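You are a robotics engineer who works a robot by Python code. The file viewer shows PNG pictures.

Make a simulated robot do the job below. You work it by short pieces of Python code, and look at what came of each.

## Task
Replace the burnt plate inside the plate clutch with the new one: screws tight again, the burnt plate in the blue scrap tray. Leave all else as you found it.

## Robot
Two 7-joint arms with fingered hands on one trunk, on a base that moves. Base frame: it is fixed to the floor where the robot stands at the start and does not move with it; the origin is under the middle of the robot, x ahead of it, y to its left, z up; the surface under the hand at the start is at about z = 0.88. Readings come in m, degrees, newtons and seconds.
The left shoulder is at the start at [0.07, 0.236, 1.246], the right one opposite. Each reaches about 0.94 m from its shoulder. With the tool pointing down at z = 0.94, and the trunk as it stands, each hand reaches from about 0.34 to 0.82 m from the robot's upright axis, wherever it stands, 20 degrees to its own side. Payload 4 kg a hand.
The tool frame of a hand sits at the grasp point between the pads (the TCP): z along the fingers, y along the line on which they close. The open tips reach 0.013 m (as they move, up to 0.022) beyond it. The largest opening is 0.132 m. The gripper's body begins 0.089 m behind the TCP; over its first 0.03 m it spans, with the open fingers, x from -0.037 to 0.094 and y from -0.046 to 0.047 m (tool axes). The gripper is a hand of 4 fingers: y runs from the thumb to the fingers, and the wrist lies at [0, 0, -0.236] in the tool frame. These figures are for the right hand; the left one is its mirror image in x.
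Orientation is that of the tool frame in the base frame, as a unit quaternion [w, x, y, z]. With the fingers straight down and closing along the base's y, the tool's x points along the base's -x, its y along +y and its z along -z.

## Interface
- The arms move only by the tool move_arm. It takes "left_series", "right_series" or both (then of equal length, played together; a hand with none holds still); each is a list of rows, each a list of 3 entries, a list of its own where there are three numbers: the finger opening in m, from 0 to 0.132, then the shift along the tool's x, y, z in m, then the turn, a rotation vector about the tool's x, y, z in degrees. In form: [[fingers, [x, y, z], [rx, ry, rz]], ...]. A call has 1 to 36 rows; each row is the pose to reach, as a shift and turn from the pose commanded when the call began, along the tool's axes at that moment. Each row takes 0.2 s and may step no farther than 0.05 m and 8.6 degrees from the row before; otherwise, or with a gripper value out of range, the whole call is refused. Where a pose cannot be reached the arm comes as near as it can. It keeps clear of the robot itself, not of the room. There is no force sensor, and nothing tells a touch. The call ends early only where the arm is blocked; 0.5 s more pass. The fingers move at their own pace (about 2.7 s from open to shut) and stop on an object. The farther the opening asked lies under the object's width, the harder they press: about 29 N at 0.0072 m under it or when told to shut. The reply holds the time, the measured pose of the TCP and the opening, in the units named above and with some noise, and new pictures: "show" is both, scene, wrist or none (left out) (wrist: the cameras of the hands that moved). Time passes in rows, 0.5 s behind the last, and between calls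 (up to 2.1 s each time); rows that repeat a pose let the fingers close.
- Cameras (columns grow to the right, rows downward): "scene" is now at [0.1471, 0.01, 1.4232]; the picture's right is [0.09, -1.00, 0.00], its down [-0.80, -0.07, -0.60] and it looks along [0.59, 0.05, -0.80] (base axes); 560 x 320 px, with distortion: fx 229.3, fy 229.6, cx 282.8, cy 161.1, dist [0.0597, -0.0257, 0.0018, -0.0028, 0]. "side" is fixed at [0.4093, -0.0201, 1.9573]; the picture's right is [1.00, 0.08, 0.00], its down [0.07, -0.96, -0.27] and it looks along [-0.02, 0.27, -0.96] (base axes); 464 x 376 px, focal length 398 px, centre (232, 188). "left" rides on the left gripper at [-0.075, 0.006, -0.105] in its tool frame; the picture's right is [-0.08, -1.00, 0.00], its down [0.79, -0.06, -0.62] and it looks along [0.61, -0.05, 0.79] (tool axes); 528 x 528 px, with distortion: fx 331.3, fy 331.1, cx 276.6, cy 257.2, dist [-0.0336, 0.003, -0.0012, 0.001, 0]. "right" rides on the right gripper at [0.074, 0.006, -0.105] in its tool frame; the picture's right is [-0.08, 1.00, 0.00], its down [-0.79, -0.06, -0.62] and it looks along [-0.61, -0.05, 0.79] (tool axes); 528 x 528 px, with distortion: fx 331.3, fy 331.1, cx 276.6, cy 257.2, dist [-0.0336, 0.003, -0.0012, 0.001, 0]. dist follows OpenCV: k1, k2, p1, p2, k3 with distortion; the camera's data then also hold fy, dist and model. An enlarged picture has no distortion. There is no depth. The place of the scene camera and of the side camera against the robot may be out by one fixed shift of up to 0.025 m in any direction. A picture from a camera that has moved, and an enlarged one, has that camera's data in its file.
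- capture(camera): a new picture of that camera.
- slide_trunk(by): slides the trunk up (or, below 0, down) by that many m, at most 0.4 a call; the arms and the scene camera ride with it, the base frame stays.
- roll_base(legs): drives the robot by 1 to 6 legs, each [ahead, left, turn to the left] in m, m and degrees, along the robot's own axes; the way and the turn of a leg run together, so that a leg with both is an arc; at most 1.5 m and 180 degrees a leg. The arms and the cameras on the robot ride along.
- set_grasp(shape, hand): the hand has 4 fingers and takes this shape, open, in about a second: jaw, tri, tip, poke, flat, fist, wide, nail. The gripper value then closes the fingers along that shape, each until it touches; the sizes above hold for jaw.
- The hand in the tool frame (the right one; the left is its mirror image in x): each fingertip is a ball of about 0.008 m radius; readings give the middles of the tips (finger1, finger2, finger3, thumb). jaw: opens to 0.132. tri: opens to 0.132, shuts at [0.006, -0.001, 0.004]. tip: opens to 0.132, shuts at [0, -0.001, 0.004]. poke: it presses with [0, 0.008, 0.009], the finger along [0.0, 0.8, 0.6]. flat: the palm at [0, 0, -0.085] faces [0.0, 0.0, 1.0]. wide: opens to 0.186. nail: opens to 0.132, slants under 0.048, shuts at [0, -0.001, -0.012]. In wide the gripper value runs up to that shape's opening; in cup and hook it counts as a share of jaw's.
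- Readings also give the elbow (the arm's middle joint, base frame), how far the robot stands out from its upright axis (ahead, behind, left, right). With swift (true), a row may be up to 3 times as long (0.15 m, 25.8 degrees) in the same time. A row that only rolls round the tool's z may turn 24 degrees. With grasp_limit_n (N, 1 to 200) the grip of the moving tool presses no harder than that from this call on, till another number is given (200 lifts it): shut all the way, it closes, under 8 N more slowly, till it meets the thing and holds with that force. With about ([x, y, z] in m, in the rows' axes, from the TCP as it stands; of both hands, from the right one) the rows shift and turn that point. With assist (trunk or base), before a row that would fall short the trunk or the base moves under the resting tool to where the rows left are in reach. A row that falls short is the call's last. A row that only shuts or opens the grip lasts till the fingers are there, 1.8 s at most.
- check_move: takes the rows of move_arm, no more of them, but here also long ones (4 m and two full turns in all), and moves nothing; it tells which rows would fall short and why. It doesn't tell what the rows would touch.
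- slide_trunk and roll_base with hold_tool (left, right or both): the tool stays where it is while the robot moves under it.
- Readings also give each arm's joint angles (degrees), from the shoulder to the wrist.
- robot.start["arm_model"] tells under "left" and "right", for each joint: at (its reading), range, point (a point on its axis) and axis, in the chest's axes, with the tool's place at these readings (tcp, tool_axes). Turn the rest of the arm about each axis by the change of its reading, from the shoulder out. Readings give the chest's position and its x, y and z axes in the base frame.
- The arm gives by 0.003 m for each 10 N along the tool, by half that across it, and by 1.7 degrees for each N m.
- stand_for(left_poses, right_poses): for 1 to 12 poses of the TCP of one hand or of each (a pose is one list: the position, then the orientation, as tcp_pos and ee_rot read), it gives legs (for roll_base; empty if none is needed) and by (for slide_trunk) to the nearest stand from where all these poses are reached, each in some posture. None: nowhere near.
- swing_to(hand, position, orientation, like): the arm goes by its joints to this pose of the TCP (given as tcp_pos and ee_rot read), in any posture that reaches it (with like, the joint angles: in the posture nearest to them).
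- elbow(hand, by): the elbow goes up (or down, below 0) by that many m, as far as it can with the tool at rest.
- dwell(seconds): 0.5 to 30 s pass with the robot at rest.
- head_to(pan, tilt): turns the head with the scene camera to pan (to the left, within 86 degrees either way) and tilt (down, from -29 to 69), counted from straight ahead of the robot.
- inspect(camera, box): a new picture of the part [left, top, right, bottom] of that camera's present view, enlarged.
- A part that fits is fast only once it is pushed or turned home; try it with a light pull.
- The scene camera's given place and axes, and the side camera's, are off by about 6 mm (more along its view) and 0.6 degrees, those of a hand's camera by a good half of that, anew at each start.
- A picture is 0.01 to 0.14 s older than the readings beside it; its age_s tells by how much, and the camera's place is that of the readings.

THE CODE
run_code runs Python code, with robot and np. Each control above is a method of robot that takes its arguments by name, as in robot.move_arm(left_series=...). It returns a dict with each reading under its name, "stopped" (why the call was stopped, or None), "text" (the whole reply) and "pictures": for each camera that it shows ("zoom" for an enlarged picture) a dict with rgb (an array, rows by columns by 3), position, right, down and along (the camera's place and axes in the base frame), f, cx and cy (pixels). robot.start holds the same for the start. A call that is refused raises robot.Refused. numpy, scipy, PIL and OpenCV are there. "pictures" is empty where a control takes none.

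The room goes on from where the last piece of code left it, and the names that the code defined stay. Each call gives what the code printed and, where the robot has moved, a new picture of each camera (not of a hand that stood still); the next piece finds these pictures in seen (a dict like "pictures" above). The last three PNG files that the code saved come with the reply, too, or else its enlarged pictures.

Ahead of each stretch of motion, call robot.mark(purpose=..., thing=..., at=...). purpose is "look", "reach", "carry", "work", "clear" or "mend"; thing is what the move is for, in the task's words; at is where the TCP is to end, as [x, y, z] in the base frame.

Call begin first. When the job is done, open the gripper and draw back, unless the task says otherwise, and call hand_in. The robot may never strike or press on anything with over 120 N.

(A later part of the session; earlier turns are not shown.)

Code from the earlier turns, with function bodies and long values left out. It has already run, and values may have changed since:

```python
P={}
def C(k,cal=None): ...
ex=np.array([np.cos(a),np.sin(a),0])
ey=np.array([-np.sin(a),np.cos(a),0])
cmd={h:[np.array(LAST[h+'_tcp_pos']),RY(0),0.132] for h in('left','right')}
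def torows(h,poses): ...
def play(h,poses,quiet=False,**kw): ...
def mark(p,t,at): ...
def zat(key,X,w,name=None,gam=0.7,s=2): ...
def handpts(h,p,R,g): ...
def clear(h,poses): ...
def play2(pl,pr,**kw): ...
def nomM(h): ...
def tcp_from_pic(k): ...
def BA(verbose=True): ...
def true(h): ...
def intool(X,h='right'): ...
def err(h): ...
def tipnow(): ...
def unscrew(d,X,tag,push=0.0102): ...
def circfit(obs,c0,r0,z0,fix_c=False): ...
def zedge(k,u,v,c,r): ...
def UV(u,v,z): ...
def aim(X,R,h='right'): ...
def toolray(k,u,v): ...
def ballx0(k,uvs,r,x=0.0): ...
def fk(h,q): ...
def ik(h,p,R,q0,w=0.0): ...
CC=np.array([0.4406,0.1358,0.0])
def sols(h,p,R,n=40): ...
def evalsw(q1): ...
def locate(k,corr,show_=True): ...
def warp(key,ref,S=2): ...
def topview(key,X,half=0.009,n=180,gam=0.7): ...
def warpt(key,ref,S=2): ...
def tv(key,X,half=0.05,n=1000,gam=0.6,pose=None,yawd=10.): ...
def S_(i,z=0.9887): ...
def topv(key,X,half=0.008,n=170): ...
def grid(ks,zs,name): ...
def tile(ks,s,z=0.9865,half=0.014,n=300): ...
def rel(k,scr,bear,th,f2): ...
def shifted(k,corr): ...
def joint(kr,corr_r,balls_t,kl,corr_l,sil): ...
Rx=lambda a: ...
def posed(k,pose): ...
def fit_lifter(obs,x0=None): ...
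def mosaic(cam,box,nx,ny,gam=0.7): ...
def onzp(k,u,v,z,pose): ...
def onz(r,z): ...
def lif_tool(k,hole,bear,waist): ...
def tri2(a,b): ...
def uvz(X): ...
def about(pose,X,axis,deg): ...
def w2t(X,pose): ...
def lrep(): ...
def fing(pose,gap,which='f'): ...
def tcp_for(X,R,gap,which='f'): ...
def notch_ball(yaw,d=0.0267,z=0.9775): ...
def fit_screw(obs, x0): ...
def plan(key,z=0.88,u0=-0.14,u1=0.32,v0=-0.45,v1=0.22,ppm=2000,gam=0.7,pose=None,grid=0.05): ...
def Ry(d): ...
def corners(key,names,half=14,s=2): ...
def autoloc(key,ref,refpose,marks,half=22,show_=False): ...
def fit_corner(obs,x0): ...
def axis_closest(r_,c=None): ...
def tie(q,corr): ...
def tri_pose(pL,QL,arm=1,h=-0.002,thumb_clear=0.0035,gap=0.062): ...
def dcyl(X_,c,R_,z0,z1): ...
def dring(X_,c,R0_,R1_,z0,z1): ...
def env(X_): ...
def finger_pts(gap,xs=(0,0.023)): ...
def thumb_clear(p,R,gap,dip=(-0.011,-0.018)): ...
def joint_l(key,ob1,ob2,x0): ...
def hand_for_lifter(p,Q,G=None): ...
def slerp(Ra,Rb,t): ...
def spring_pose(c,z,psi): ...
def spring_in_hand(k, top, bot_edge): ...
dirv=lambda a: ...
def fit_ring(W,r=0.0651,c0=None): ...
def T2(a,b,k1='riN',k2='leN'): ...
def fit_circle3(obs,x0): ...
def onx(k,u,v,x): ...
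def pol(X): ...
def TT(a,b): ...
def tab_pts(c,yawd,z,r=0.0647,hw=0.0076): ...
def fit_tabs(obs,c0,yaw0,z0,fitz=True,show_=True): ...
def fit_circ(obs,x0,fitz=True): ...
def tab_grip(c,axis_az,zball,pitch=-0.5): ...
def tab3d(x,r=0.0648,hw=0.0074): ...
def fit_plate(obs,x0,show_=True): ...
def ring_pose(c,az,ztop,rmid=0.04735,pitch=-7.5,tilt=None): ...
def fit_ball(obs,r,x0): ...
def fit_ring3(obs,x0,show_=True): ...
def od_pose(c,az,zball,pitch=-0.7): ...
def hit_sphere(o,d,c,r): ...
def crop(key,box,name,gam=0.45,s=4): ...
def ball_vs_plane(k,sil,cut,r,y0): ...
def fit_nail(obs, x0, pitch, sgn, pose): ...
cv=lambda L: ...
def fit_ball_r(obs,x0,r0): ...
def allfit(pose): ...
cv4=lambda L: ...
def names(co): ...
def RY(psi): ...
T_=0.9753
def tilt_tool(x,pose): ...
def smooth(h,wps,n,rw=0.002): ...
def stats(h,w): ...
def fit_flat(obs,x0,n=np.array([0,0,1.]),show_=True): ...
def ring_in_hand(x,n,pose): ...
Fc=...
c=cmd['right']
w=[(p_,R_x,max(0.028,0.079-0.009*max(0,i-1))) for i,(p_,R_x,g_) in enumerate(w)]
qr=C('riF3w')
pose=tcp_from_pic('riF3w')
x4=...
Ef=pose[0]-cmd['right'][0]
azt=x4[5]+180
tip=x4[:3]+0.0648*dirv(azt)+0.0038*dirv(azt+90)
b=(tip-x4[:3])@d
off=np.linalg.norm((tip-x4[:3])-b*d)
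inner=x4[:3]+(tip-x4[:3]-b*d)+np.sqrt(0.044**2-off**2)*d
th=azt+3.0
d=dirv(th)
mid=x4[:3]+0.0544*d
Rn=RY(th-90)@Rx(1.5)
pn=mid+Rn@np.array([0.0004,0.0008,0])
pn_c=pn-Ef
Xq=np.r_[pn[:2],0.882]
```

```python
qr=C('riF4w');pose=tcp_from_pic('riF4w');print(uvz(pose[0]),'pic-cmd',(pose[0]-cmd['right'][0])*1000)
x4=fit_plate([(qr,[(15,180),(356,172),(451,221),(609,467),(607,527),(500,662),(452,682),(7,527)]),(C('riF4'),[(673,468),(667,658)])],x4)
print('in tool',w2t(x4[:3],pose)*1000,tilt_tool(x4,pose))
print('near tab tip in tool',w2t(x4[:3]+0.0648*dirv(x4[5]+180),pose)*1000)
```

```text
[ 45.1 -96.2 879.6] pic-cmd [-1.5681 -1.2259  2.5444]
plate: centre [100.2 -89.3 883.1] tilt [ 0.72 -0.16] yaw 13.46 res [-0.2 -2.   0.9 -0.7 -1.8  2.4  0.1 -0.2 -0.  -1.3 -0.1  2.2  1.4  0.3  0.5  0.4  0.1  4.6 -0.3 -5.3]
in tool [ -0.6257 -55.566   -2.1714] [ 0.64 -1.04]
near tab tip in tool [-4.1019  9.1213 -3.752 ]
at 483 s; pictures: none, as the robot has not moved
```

```python
c=cmd['right'];pn_c=c[0]+Rn@np.array([-0.0002,0,0])+[0,0,-0.0015]
mark('work','top lined plate',pn_c)
play('right',[(pn_c,Rn,0.028),(pn_c,Rn,0.028),(pn_c,Rn,0.0),(pn_c,Rn,0.0)],grasp_limit_n=4)
zat('riF5w',Xq,528,'a1.png',0.6)
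zat('riF5',Xq,180,'a3.png',0.5)
zat('leF5',Fc,130,'a2.png',0.6)
```

```text
right t 484.7 pos [0.4997 0.0493 0.8781] yaw 106.8 err mm [-3.5598 -1.0006  2.5621] rot err [-0.22  0.57  0.2 ] gap 0.0142 stopped None
   tips [[0.0233, 0.1002, -0.0099], [0.0004, 0.0135, -0.0112], [-0.0227, 0.0998, -0.0092], [-0.0008, -0.0196, -0.0122]] j [106.2, 22.5, -122.1, 106.8, -61.1, 6.2, -6.7] chest [0.0032, 0.0018, 1.2474]
at 485 s; pictures: scene, right, side, a1.png, a3.png, a2.png
```

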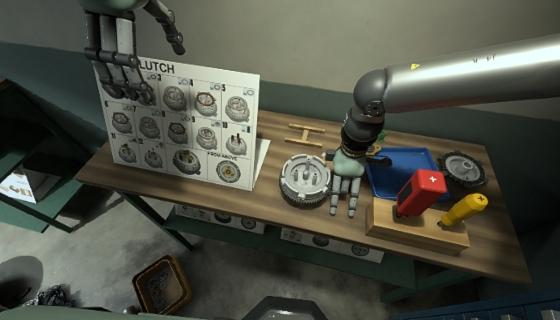

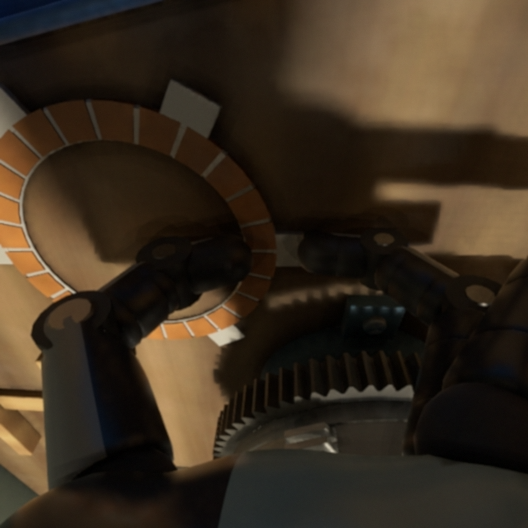

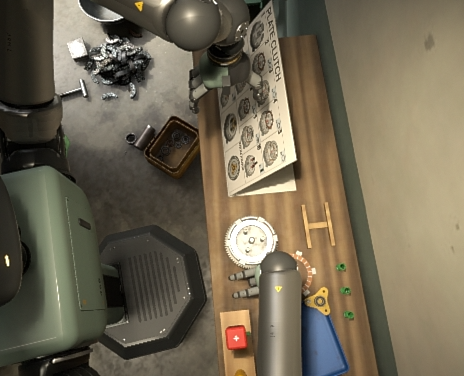

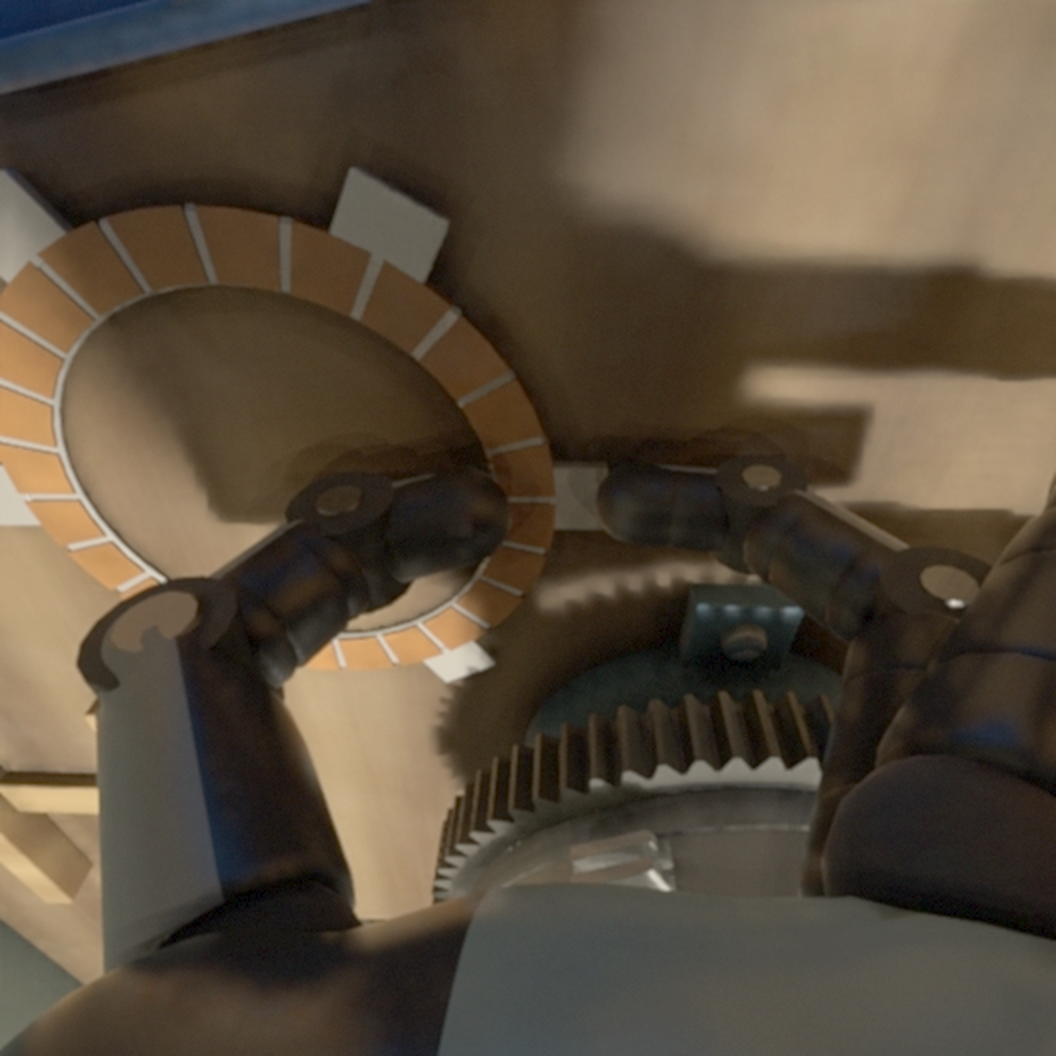

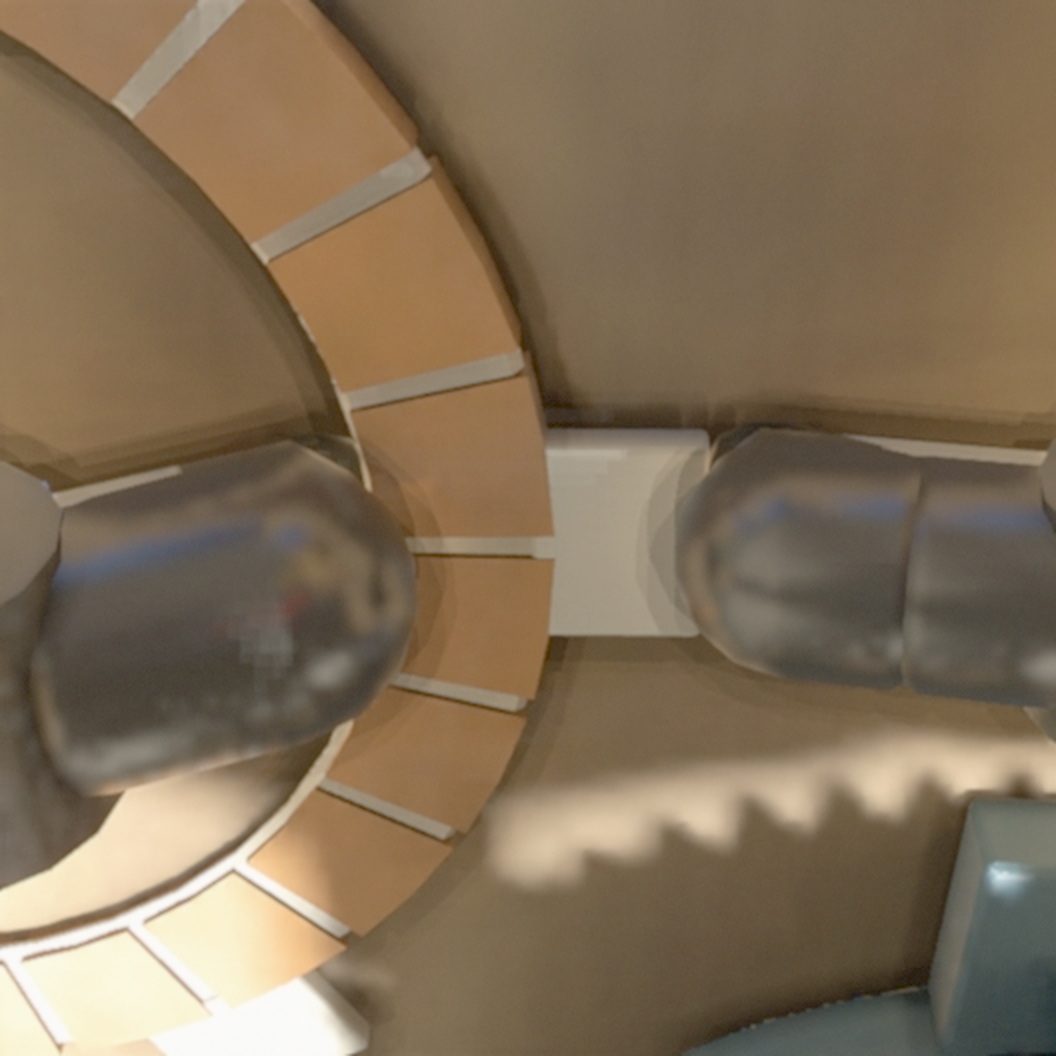

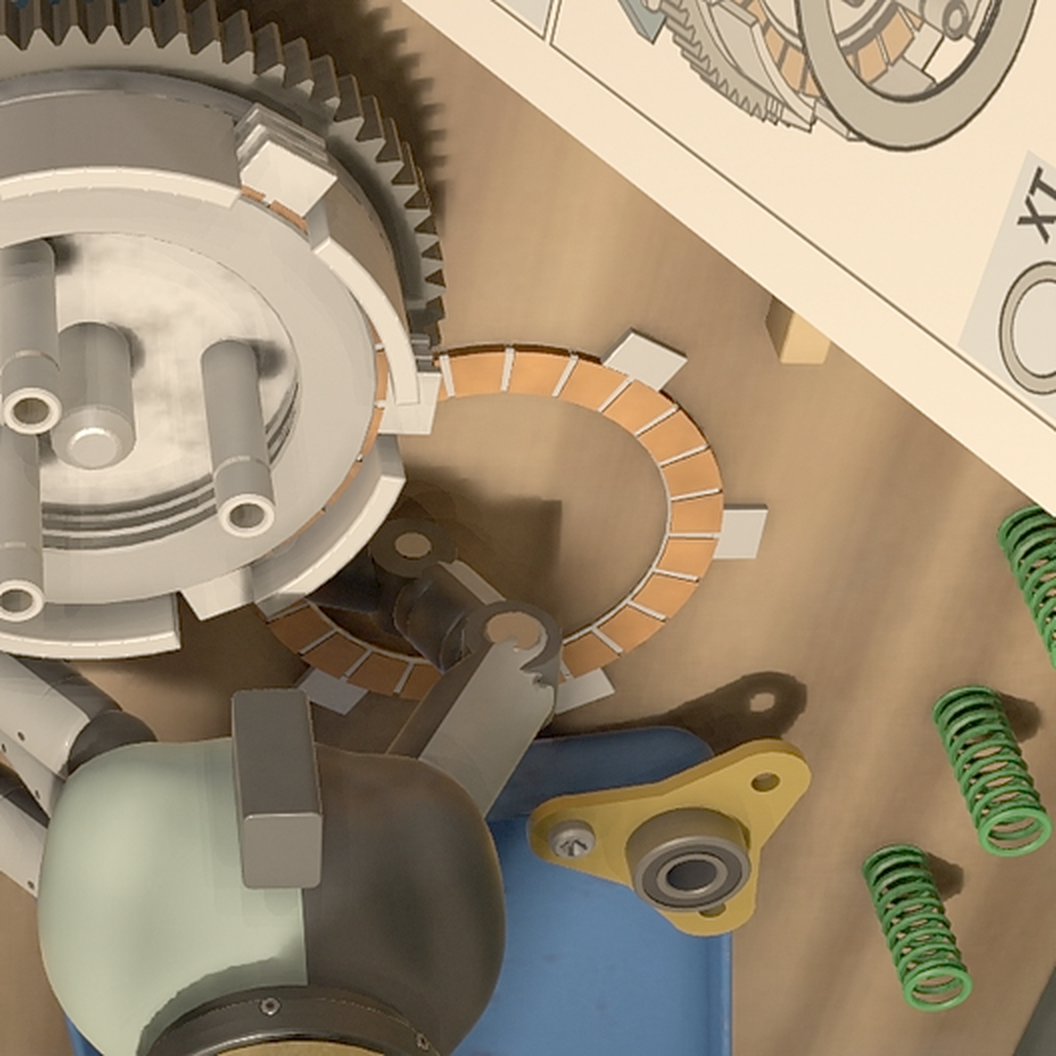

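```python
play('right',[(pn_c,Rn,0.0),(pn_c,Rn,0.0)],grasp_limit_n=7)
zat('riF6',Xq,180,'a3.png',0.5)
zat('riF6w',Xq,528,'a1.png',0.6)
```

```text
right t 485.4 pos [0.4992 0.0498 0.8798] yaw 106.7 err mm [-4.0598 -0.5006  4.2621] rot err [-0.22  1.14  0.04] gap 0.0141 stopped None
   tips [[0.0227, 0.0966, -0.0066], [0.0004, 0.0135, -0.0112], [-0.0232, 0.0963, -0.0072], [-0.0008, -0.0196, -0.0122]] j [106.3, 22.5, -122.1, 106.5, -61.3, 7.0, -7.0] chest [0.0027, 0.0016, 1.2475]
at 485 s; pictures: scene, side, a3.png, a1.png
```

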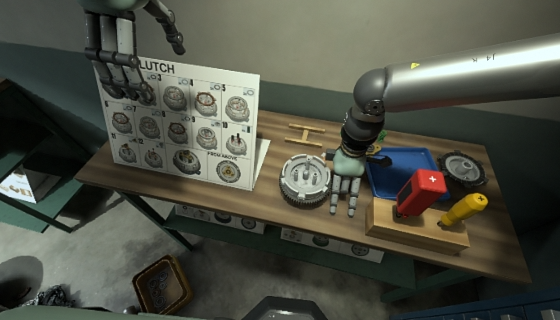

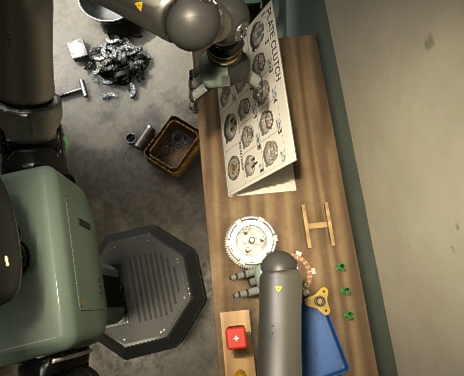

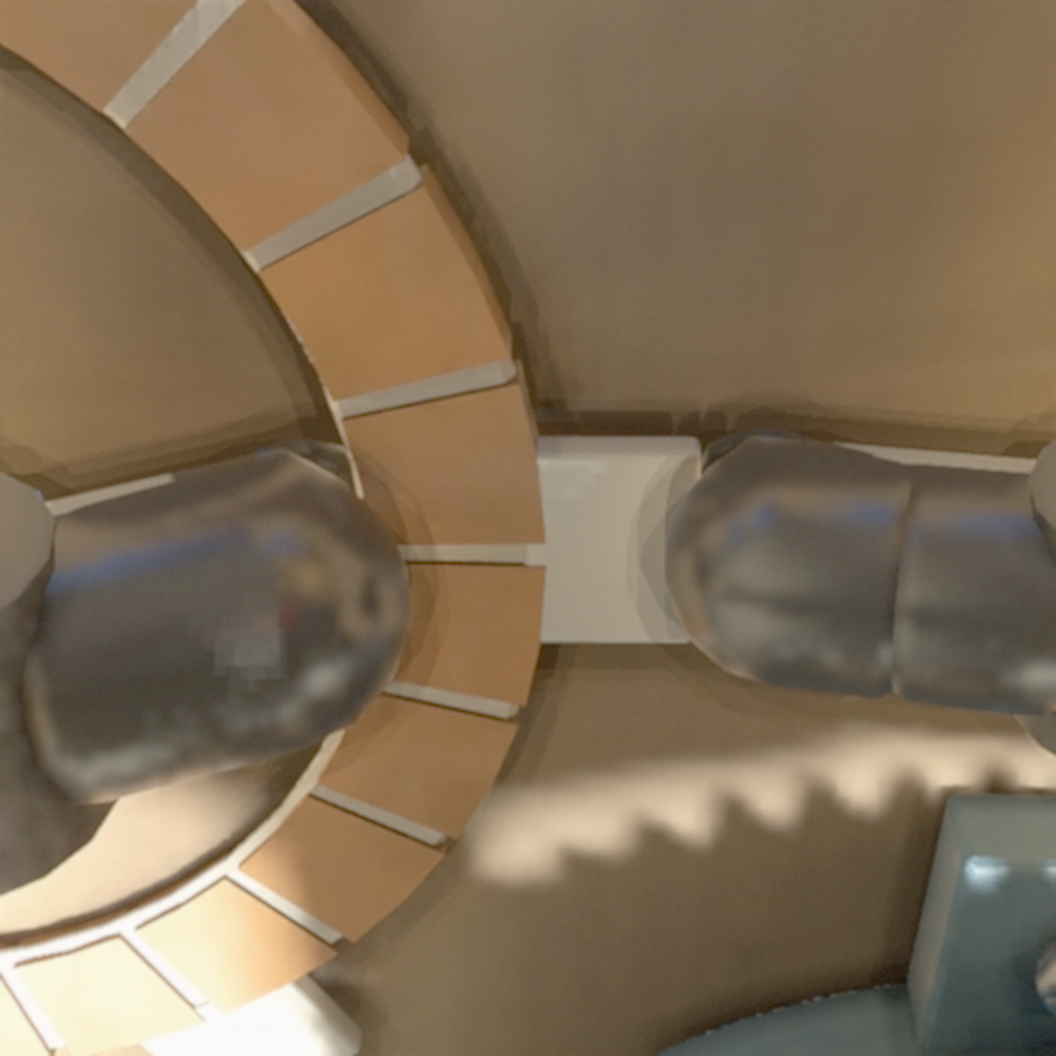

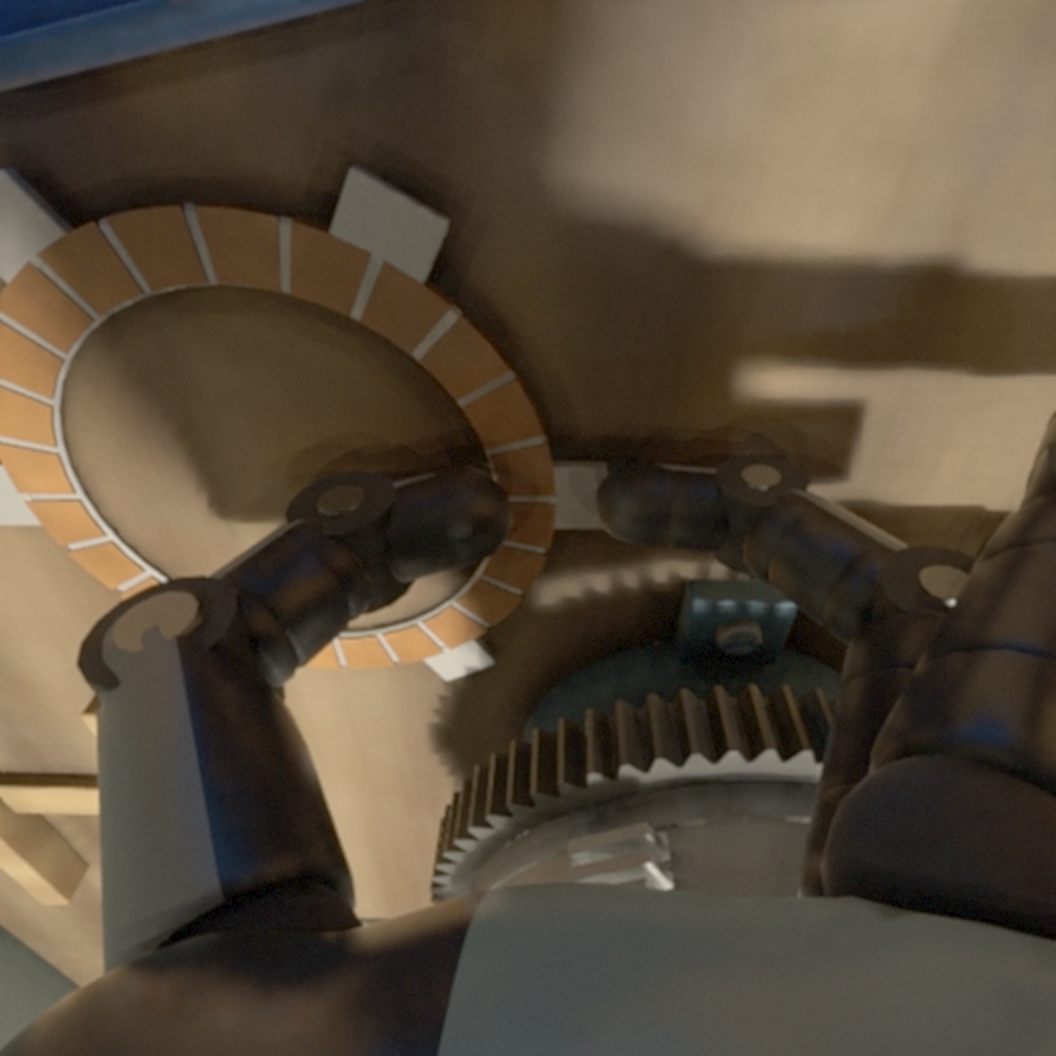

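```python
mark('carry','top lined plate',UV(-0.0544,0,0.945))
play('right',[(pn_c+[0,0,dz],Rn,0.0) for dz in (0.003,0.007,0.012,0.016,0.018)],grasp_limit_n=5)
zat('riF7',Xq+[0,0,0.016],180,'a3.png',0.5)
zat('riF7w',Xq,528,'a1.png',0.6)
zat('leF7',Fc,130,'a2.png',0.6)
```

```text
right t 486.7 pos [0.5021 0.0504 0.8942] yaw 106.7 err mm [-1.1598  0.0994  0.6621] rot err [-0.13 -0.07  0.04] gap 0.0135 stopped None
   tips [[0.0228, 0.0892, -0.0012], [0.0004, 0.0135, -0.0112], [-0.0231, 0.0852, 0.001], [0.0001, -0.0194, -0.0108]] j [109.2, 22.7, -122.2, 108.5, -61.3, 7.5, -5.5] chest [0.0036, 0.0013, 1.2447]
at 487 s; pictures: scene, right, side, a3.png, a1.png, a2.png
```

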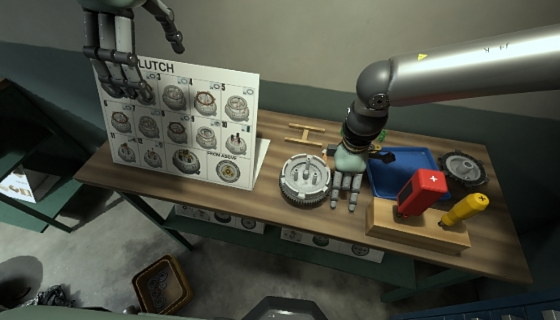

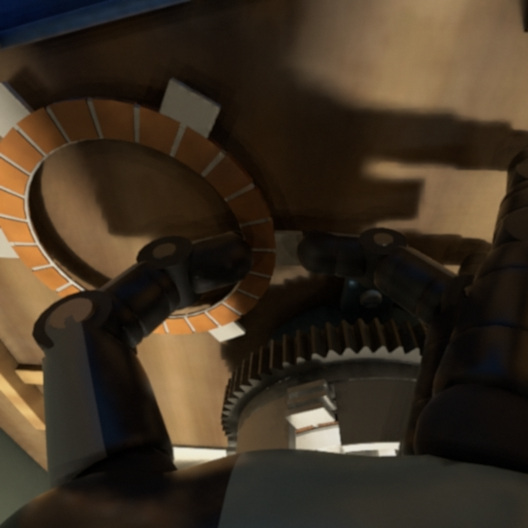

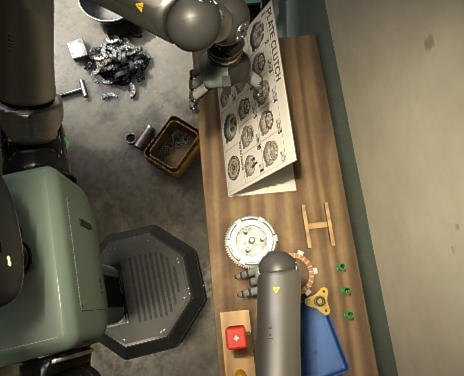

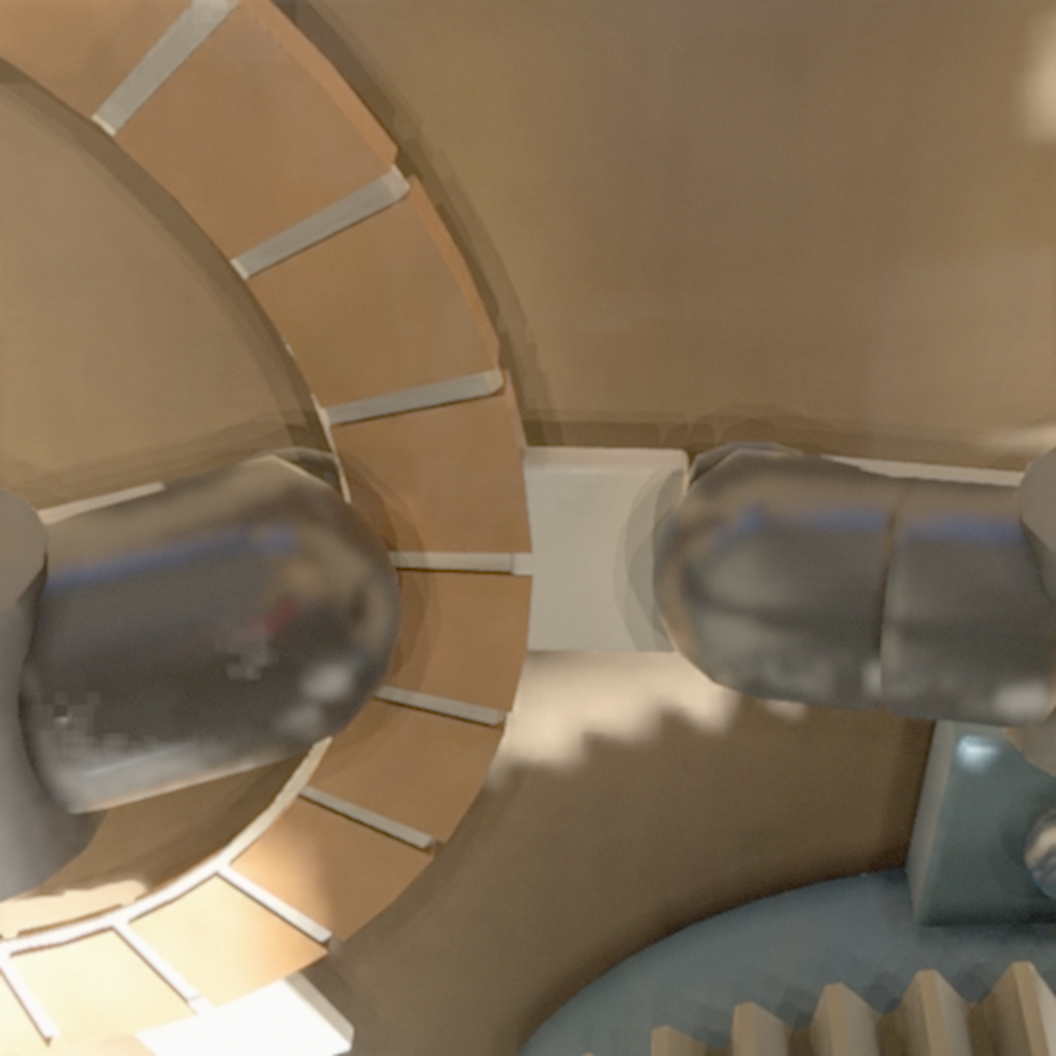

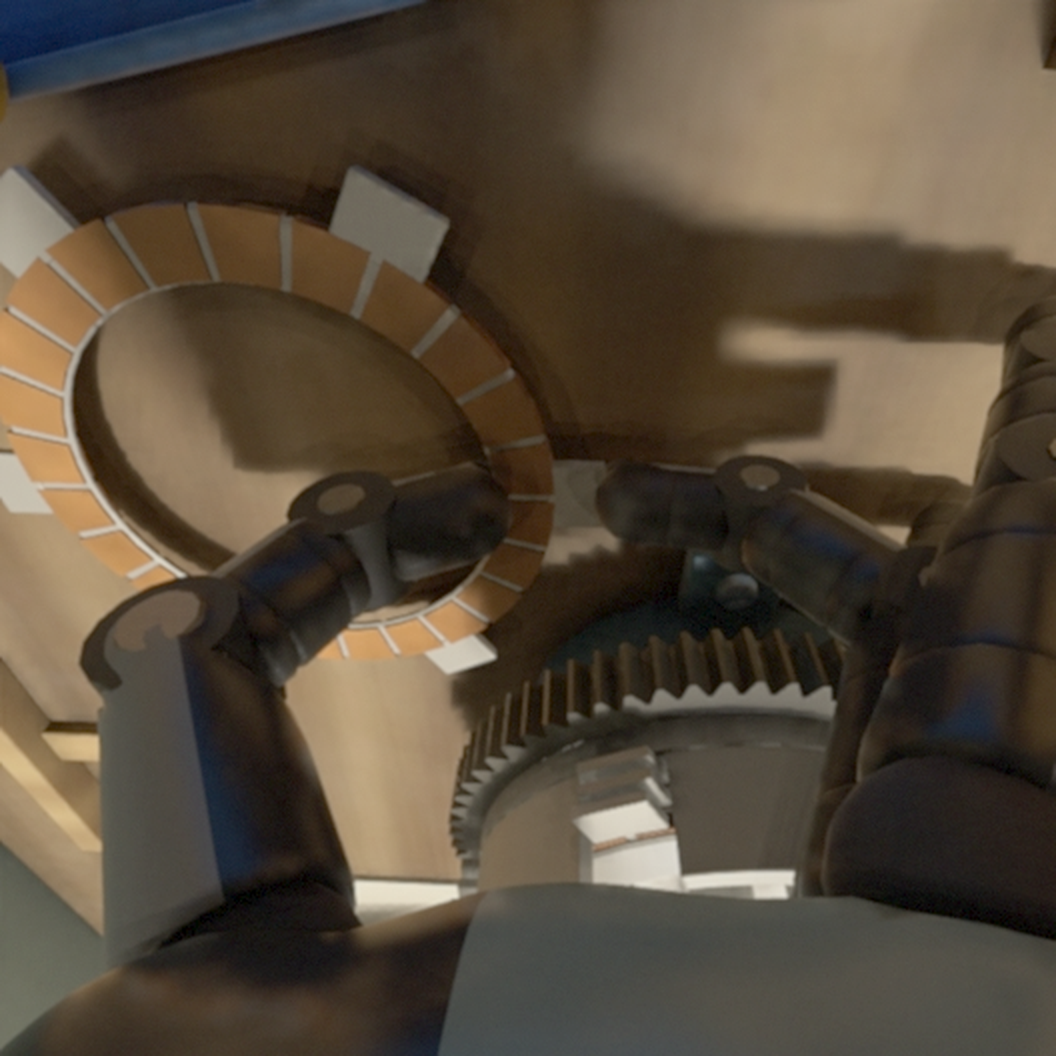

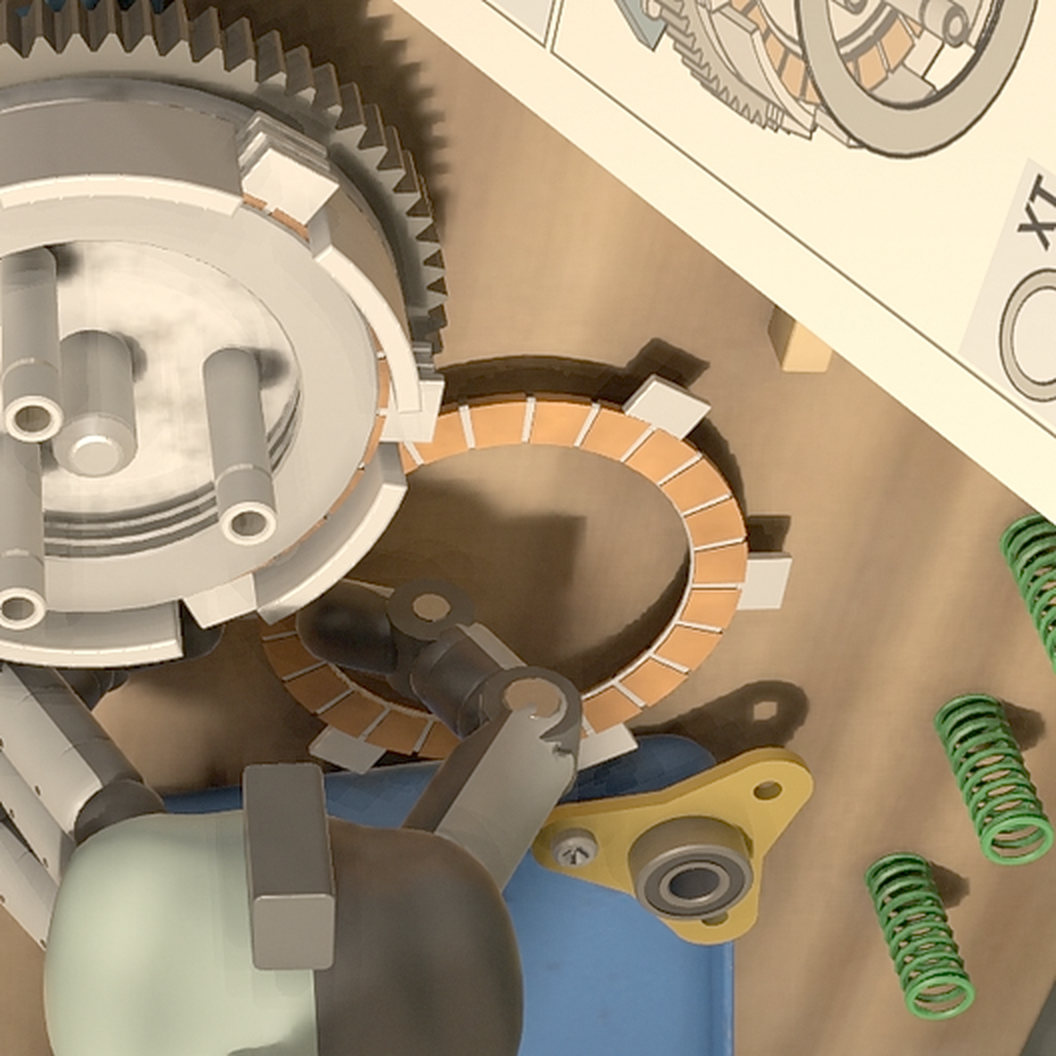

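```python
qr=C('riF7w');pose=tcp_from_pic('riF7w');print(uvz(pose[0]),'pic-cmd',(pose[0]-cmd['right'][0])*1000)
ql=tie(C('leF7'),[(S_(1,T_),34,416),(S_(0,T_),247,523),(S_(2,T_),19,607)])
x4=fit_plate([(qr,[(13,167),(355,166),(450,221),(607,466),(497,657),(449,674),(11,512)]),(ql,[(654,378),(711,407),(790,558),(781,608),(638,745),(309,753),(362,772)])],x4+[0,0,0.014,0,0,0])
print('in tool',w2t(x4[:3],pose)*1000,tilt_tool(x4,pose))
TB=tab3d(x4)[0]
for k,X_ in TB.items(): q_=uvz(X_);print(k,q_,np.hypot(q_[0],q_[1]).round(1))
```

```text
[ 43.6 -96.5 895.1] pic-cmd [-2.9756 -2.0155  1.5292]
tie mm [0.99 0.98] [-0.5  0.6  2.  -0.7 -1.6  0. ]
plate: centre [ 99.8 -90.2 896.9] tilt [-0.77  0.86] yaw 13.11 res [ 0.1  1.7 -3.4  1.2 -6.1 -0.2 -3.7 -0.  -2.9  0.  -0.9 -0.6 -0.2 -0.3 -1.6  2.8 -3.8 -0.3  0.1  1.3 -3.  -1.  -4.   0.6 -2.6 -1.8 -4.1 -0.4]
in tool [  0.2362 -56.6567  -0.2724] [-0.46 -2.64]
(0, 'p') [164.1 -79.3 895.7] 182.3
(0, 'm') [164.9 -94.1 895.8] 189.9
(1, 'p') [122.5 -29.  895.9] 125.9
(1, 'm') [135.7 -35.7 895.7] 140.3
(2, 'p') [ 58.3 -39.9 897.1] 70.6
(2, 'm') [ 70.7 -31.9 896.8] 77.6
(3, 'p') [  35.6 -101.1  898.1] 107.2
(3, 'm') [ 34.8 -86.3 898. ] 93.1
(4, 'p') [  77.1 -151.3  898. ] 169.8
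(4, 'm') [  63.9 -144.6  898.1] 158.1
(5, 'p') [ 141.4 -140.4  896.7] 199.3
(5, 'm') [ 129.  -148.5  897. ] 196.7
at 487 s; pictures: none, as the robot has not moved
```

```python
c4t=w2t(x4[:3],pose);Ef=np.array([-0.0022,-0.0012,0.0013])
def hold4(center,psi,pitch=1.5):
    R_=RY(psi)@Rx(pitch);return center-R_@c4t-Ef,R_,0.0
cur=cmd['right'][0]+Ef+cmd['right'][1]@c4t;print(uvz(cur))
c1=cur+0.014*ex+0.008*ey
wp=[hold4(cur+0.009*ex+0.004*ey+[0,0,0.002],109),hold4(c1+[0,0,0.010],110.7),hold4(c1+[0,0,0.05],110.7),hold4(c1+[0,0,0.095]-0.008*ex+0.005*ey,110),hold4(UV(0.055,-0.04,1.003),107,2.2),hold4(UV(0.008,-0.006,0.998),103.9,2.7),hold4(UV(0,0,0.983),103.9,2.7),hold4(UV(0,0,0.9635),103.9,2.7)]
w=smooth('right',wp,30)
stats('right',w);t_=robot.check_move(right_series=torows('right',w))['text'];print(t_)
print([tuple(np.round(uvz(p_+Ef+R_x@c4t)).astype(int).tolist()) for p_,R_x,g_ in w])
mark('carry','top lined plate',hold4(UV(0,0,0.947),103.9,2.7)[0])
if t_.startswith('every row'):
    play('right',w)
    X=np.array([CC[0],CC[1],0.957])
    zat('riC4w',X,528,'a1.png',0.7)
    zat('leC4',X,130,'a3.png',0.6)
```

```text
[100.8 -89.6 896.6]
rows 30 max step 0.0196 max turn 1.06 max horiz acc 0.19
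every row is in reach
right fingertips at the last pose, as now bent (base frame): [[0.306, 0.08, 0.957], [0.372, 0.12, 0.97], [0.299, 0.126, 0.955], [0.404, 0.128, 0.972]]
[(101, -90, 897), (102, -89, 897), (104, -88, 897), (108, -87, 898), (111, -85, 899), (114, -82, 905), (115, -82, 912), (115, -82, 921), (115, -82, 932), (115, -82, 945), (114, -81, 960), (112, -80, 977), (108, -77, 990), (101, -73, 995), (89, -64, 999), (73, -53, 1002), (58, -42, 1003), (46, -33, 1003), (33, -24, 1002), (22, -16, 1001), (13, -9, 999), (6, -5, 997), (1, -1, 989), (0, 0, 981), (0, 0, 975), (0, 0, 971), (0, 0, 967), (0, 0, 965), (0, 0, 964), (0, 0, 964)]
right t 492.9 pos [0.3869 0.1233 0.96  ] yaw 104.0 err mm [-0.9192 -0.337   0.741 ] rot err [-0.11  0.16  0.07] gap 0.0132 stopped None
   tips [[0.0228, 0.0892, -0.0012], [-0.0001, 0.0138, -0.0102], [-0.0239, 0.088, -0.0012], [0.0001, -0.0194, -0.0108]] j [114.1, 10.2, -109.7, 118.1, -66.5, 11.4, 20.6] chest [0.0041, 0.0018, 1.247]
at 493 s; pictures: scene, right, side, a1.png, a3.png
```

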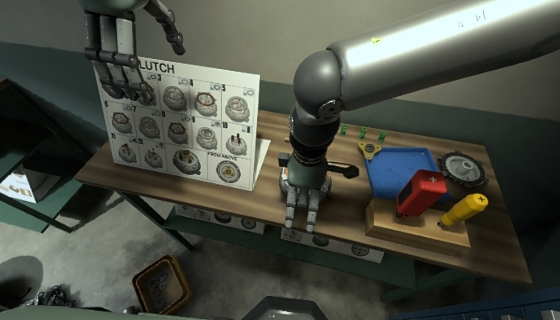

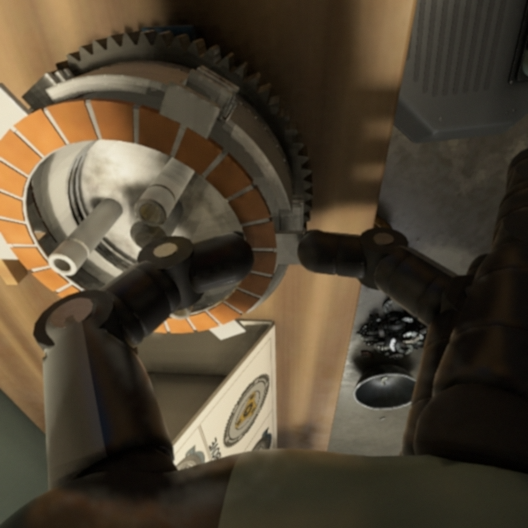

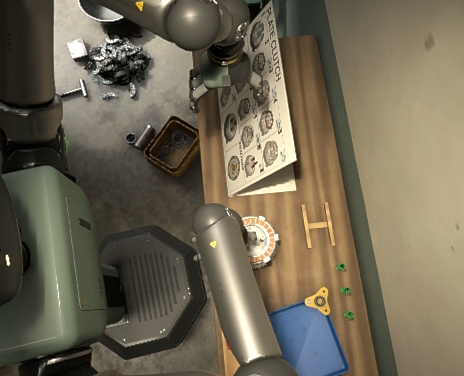

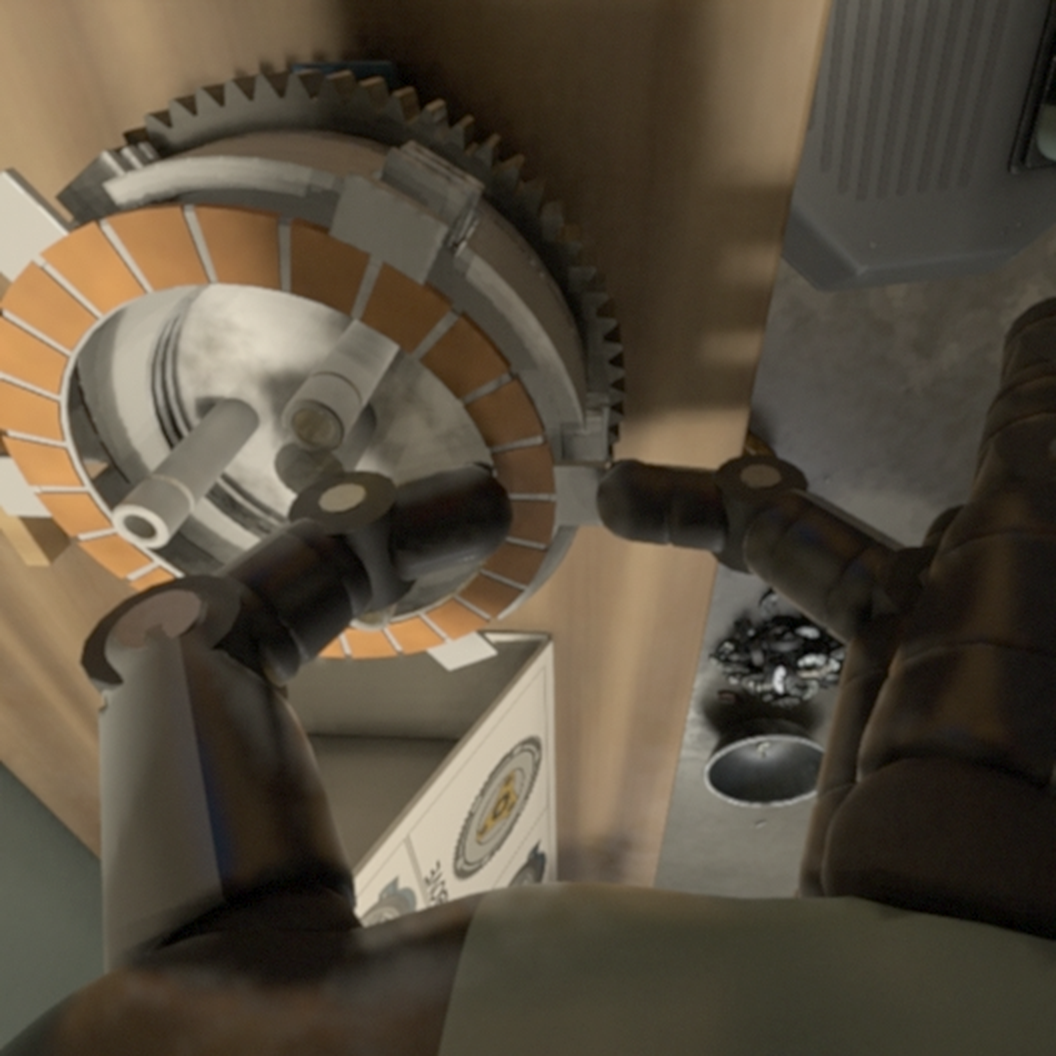

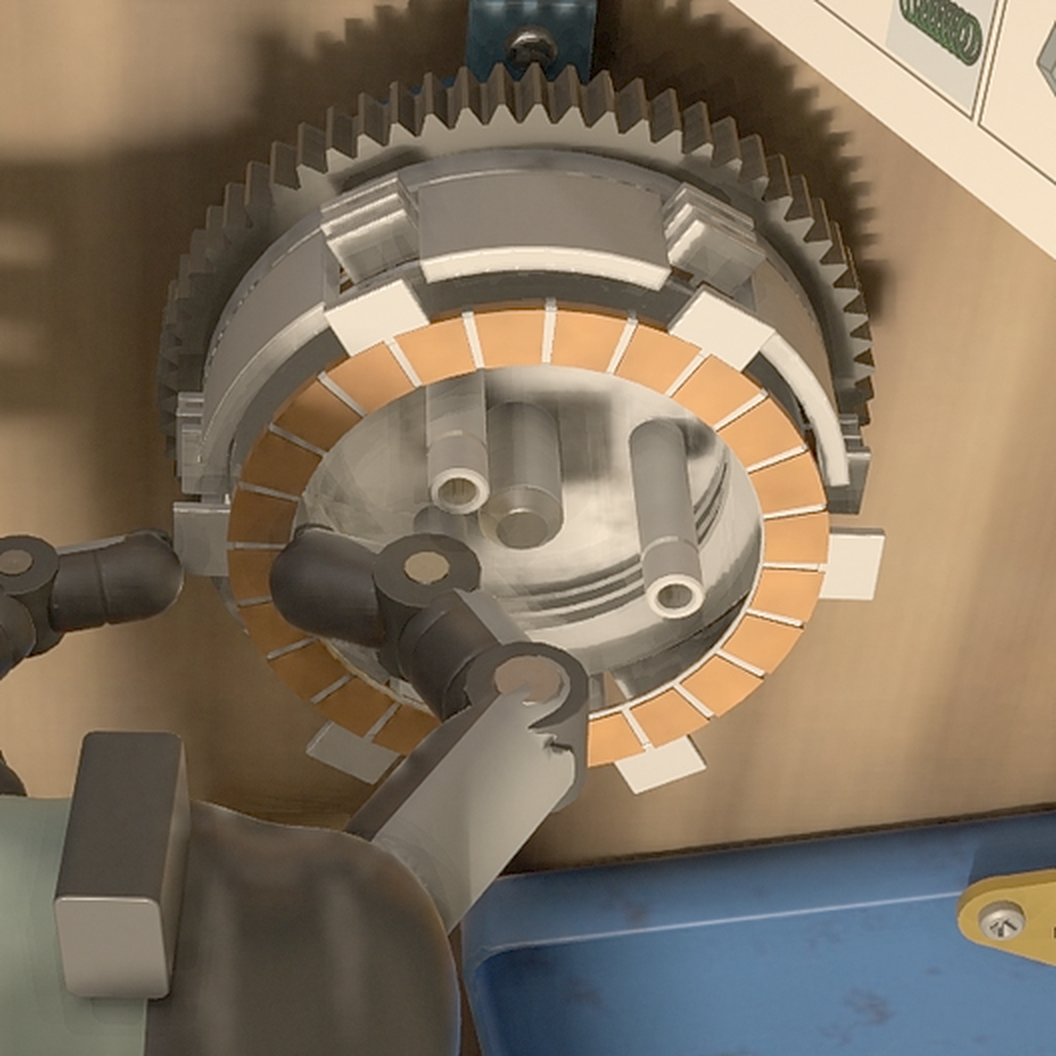

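```python
import dis
from PIL import Image
for k in ['riC4w','leC4']:
    q=P[k]; print(k,{kk:(vv if not hasattr(vv,'shape') or vv.size<10 else vv.shape) for kk,vv in q.items()})
    Image.fromarray(q['rgb']).resize((q['rgb'].shape[1]*2,q['rgb'].shape[0]*2),Image.LANCZOS).save(f'/tmp/{k}.png')
print(locate.__doc__, tie.__doc__, fit_plate.__doc__)
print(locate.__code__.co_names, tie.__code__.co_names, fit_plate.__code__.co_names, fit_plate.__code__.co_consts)
import os; print(os.getcwd())
```

```text
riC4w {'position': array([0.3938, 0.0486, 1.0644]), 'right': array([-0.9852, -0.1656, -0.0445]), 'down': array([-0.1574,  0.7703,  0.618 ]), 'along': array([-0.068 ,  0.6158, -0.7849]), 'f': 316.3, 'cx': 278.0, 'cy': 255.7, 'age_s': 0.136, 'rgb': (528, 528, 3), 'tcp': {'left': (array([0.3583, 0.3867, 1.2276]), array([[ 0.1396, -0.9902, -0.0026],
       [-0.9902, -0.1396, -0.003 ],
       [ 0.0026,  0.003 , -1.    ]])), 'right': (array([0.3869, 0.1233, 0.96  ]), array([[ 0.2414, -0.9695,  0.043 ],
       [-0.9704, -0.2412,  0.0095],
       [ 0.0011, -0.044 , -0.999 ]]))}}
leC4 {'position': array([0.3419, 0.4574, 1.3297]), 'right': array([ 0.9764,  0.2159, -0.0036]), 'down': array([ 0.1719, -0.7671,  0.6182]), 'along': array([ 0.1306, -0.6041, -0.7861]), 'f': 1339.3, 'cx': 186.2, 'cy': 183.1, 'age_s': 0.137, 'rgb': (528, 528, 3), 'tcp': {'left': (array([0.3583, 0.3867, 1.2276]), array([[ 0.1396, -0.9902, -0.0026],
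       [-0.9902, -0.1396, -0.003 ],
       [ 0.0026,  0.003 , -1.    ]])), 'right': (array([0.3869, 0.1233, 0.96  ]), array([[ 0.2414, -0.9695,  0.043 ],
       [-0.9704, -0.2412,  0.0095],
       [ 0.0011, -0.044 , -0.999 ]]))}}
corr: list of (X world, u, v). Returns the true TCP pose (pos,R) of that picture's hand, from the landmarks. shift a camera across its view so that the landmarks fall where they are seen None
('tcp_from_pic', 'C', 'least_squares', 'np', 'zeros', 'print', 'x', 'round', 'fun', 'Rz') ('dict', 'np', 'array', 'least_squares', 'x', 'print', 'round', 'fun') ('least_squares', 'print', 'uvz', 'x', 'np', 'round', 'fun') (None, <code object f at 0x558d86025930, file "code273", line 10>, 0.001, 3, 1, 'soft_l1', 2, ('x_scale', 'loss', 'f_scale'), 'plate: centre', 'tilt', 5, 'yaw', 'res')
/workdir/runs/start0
at 493 s; pictures: riC4w.png, leC4.png
```

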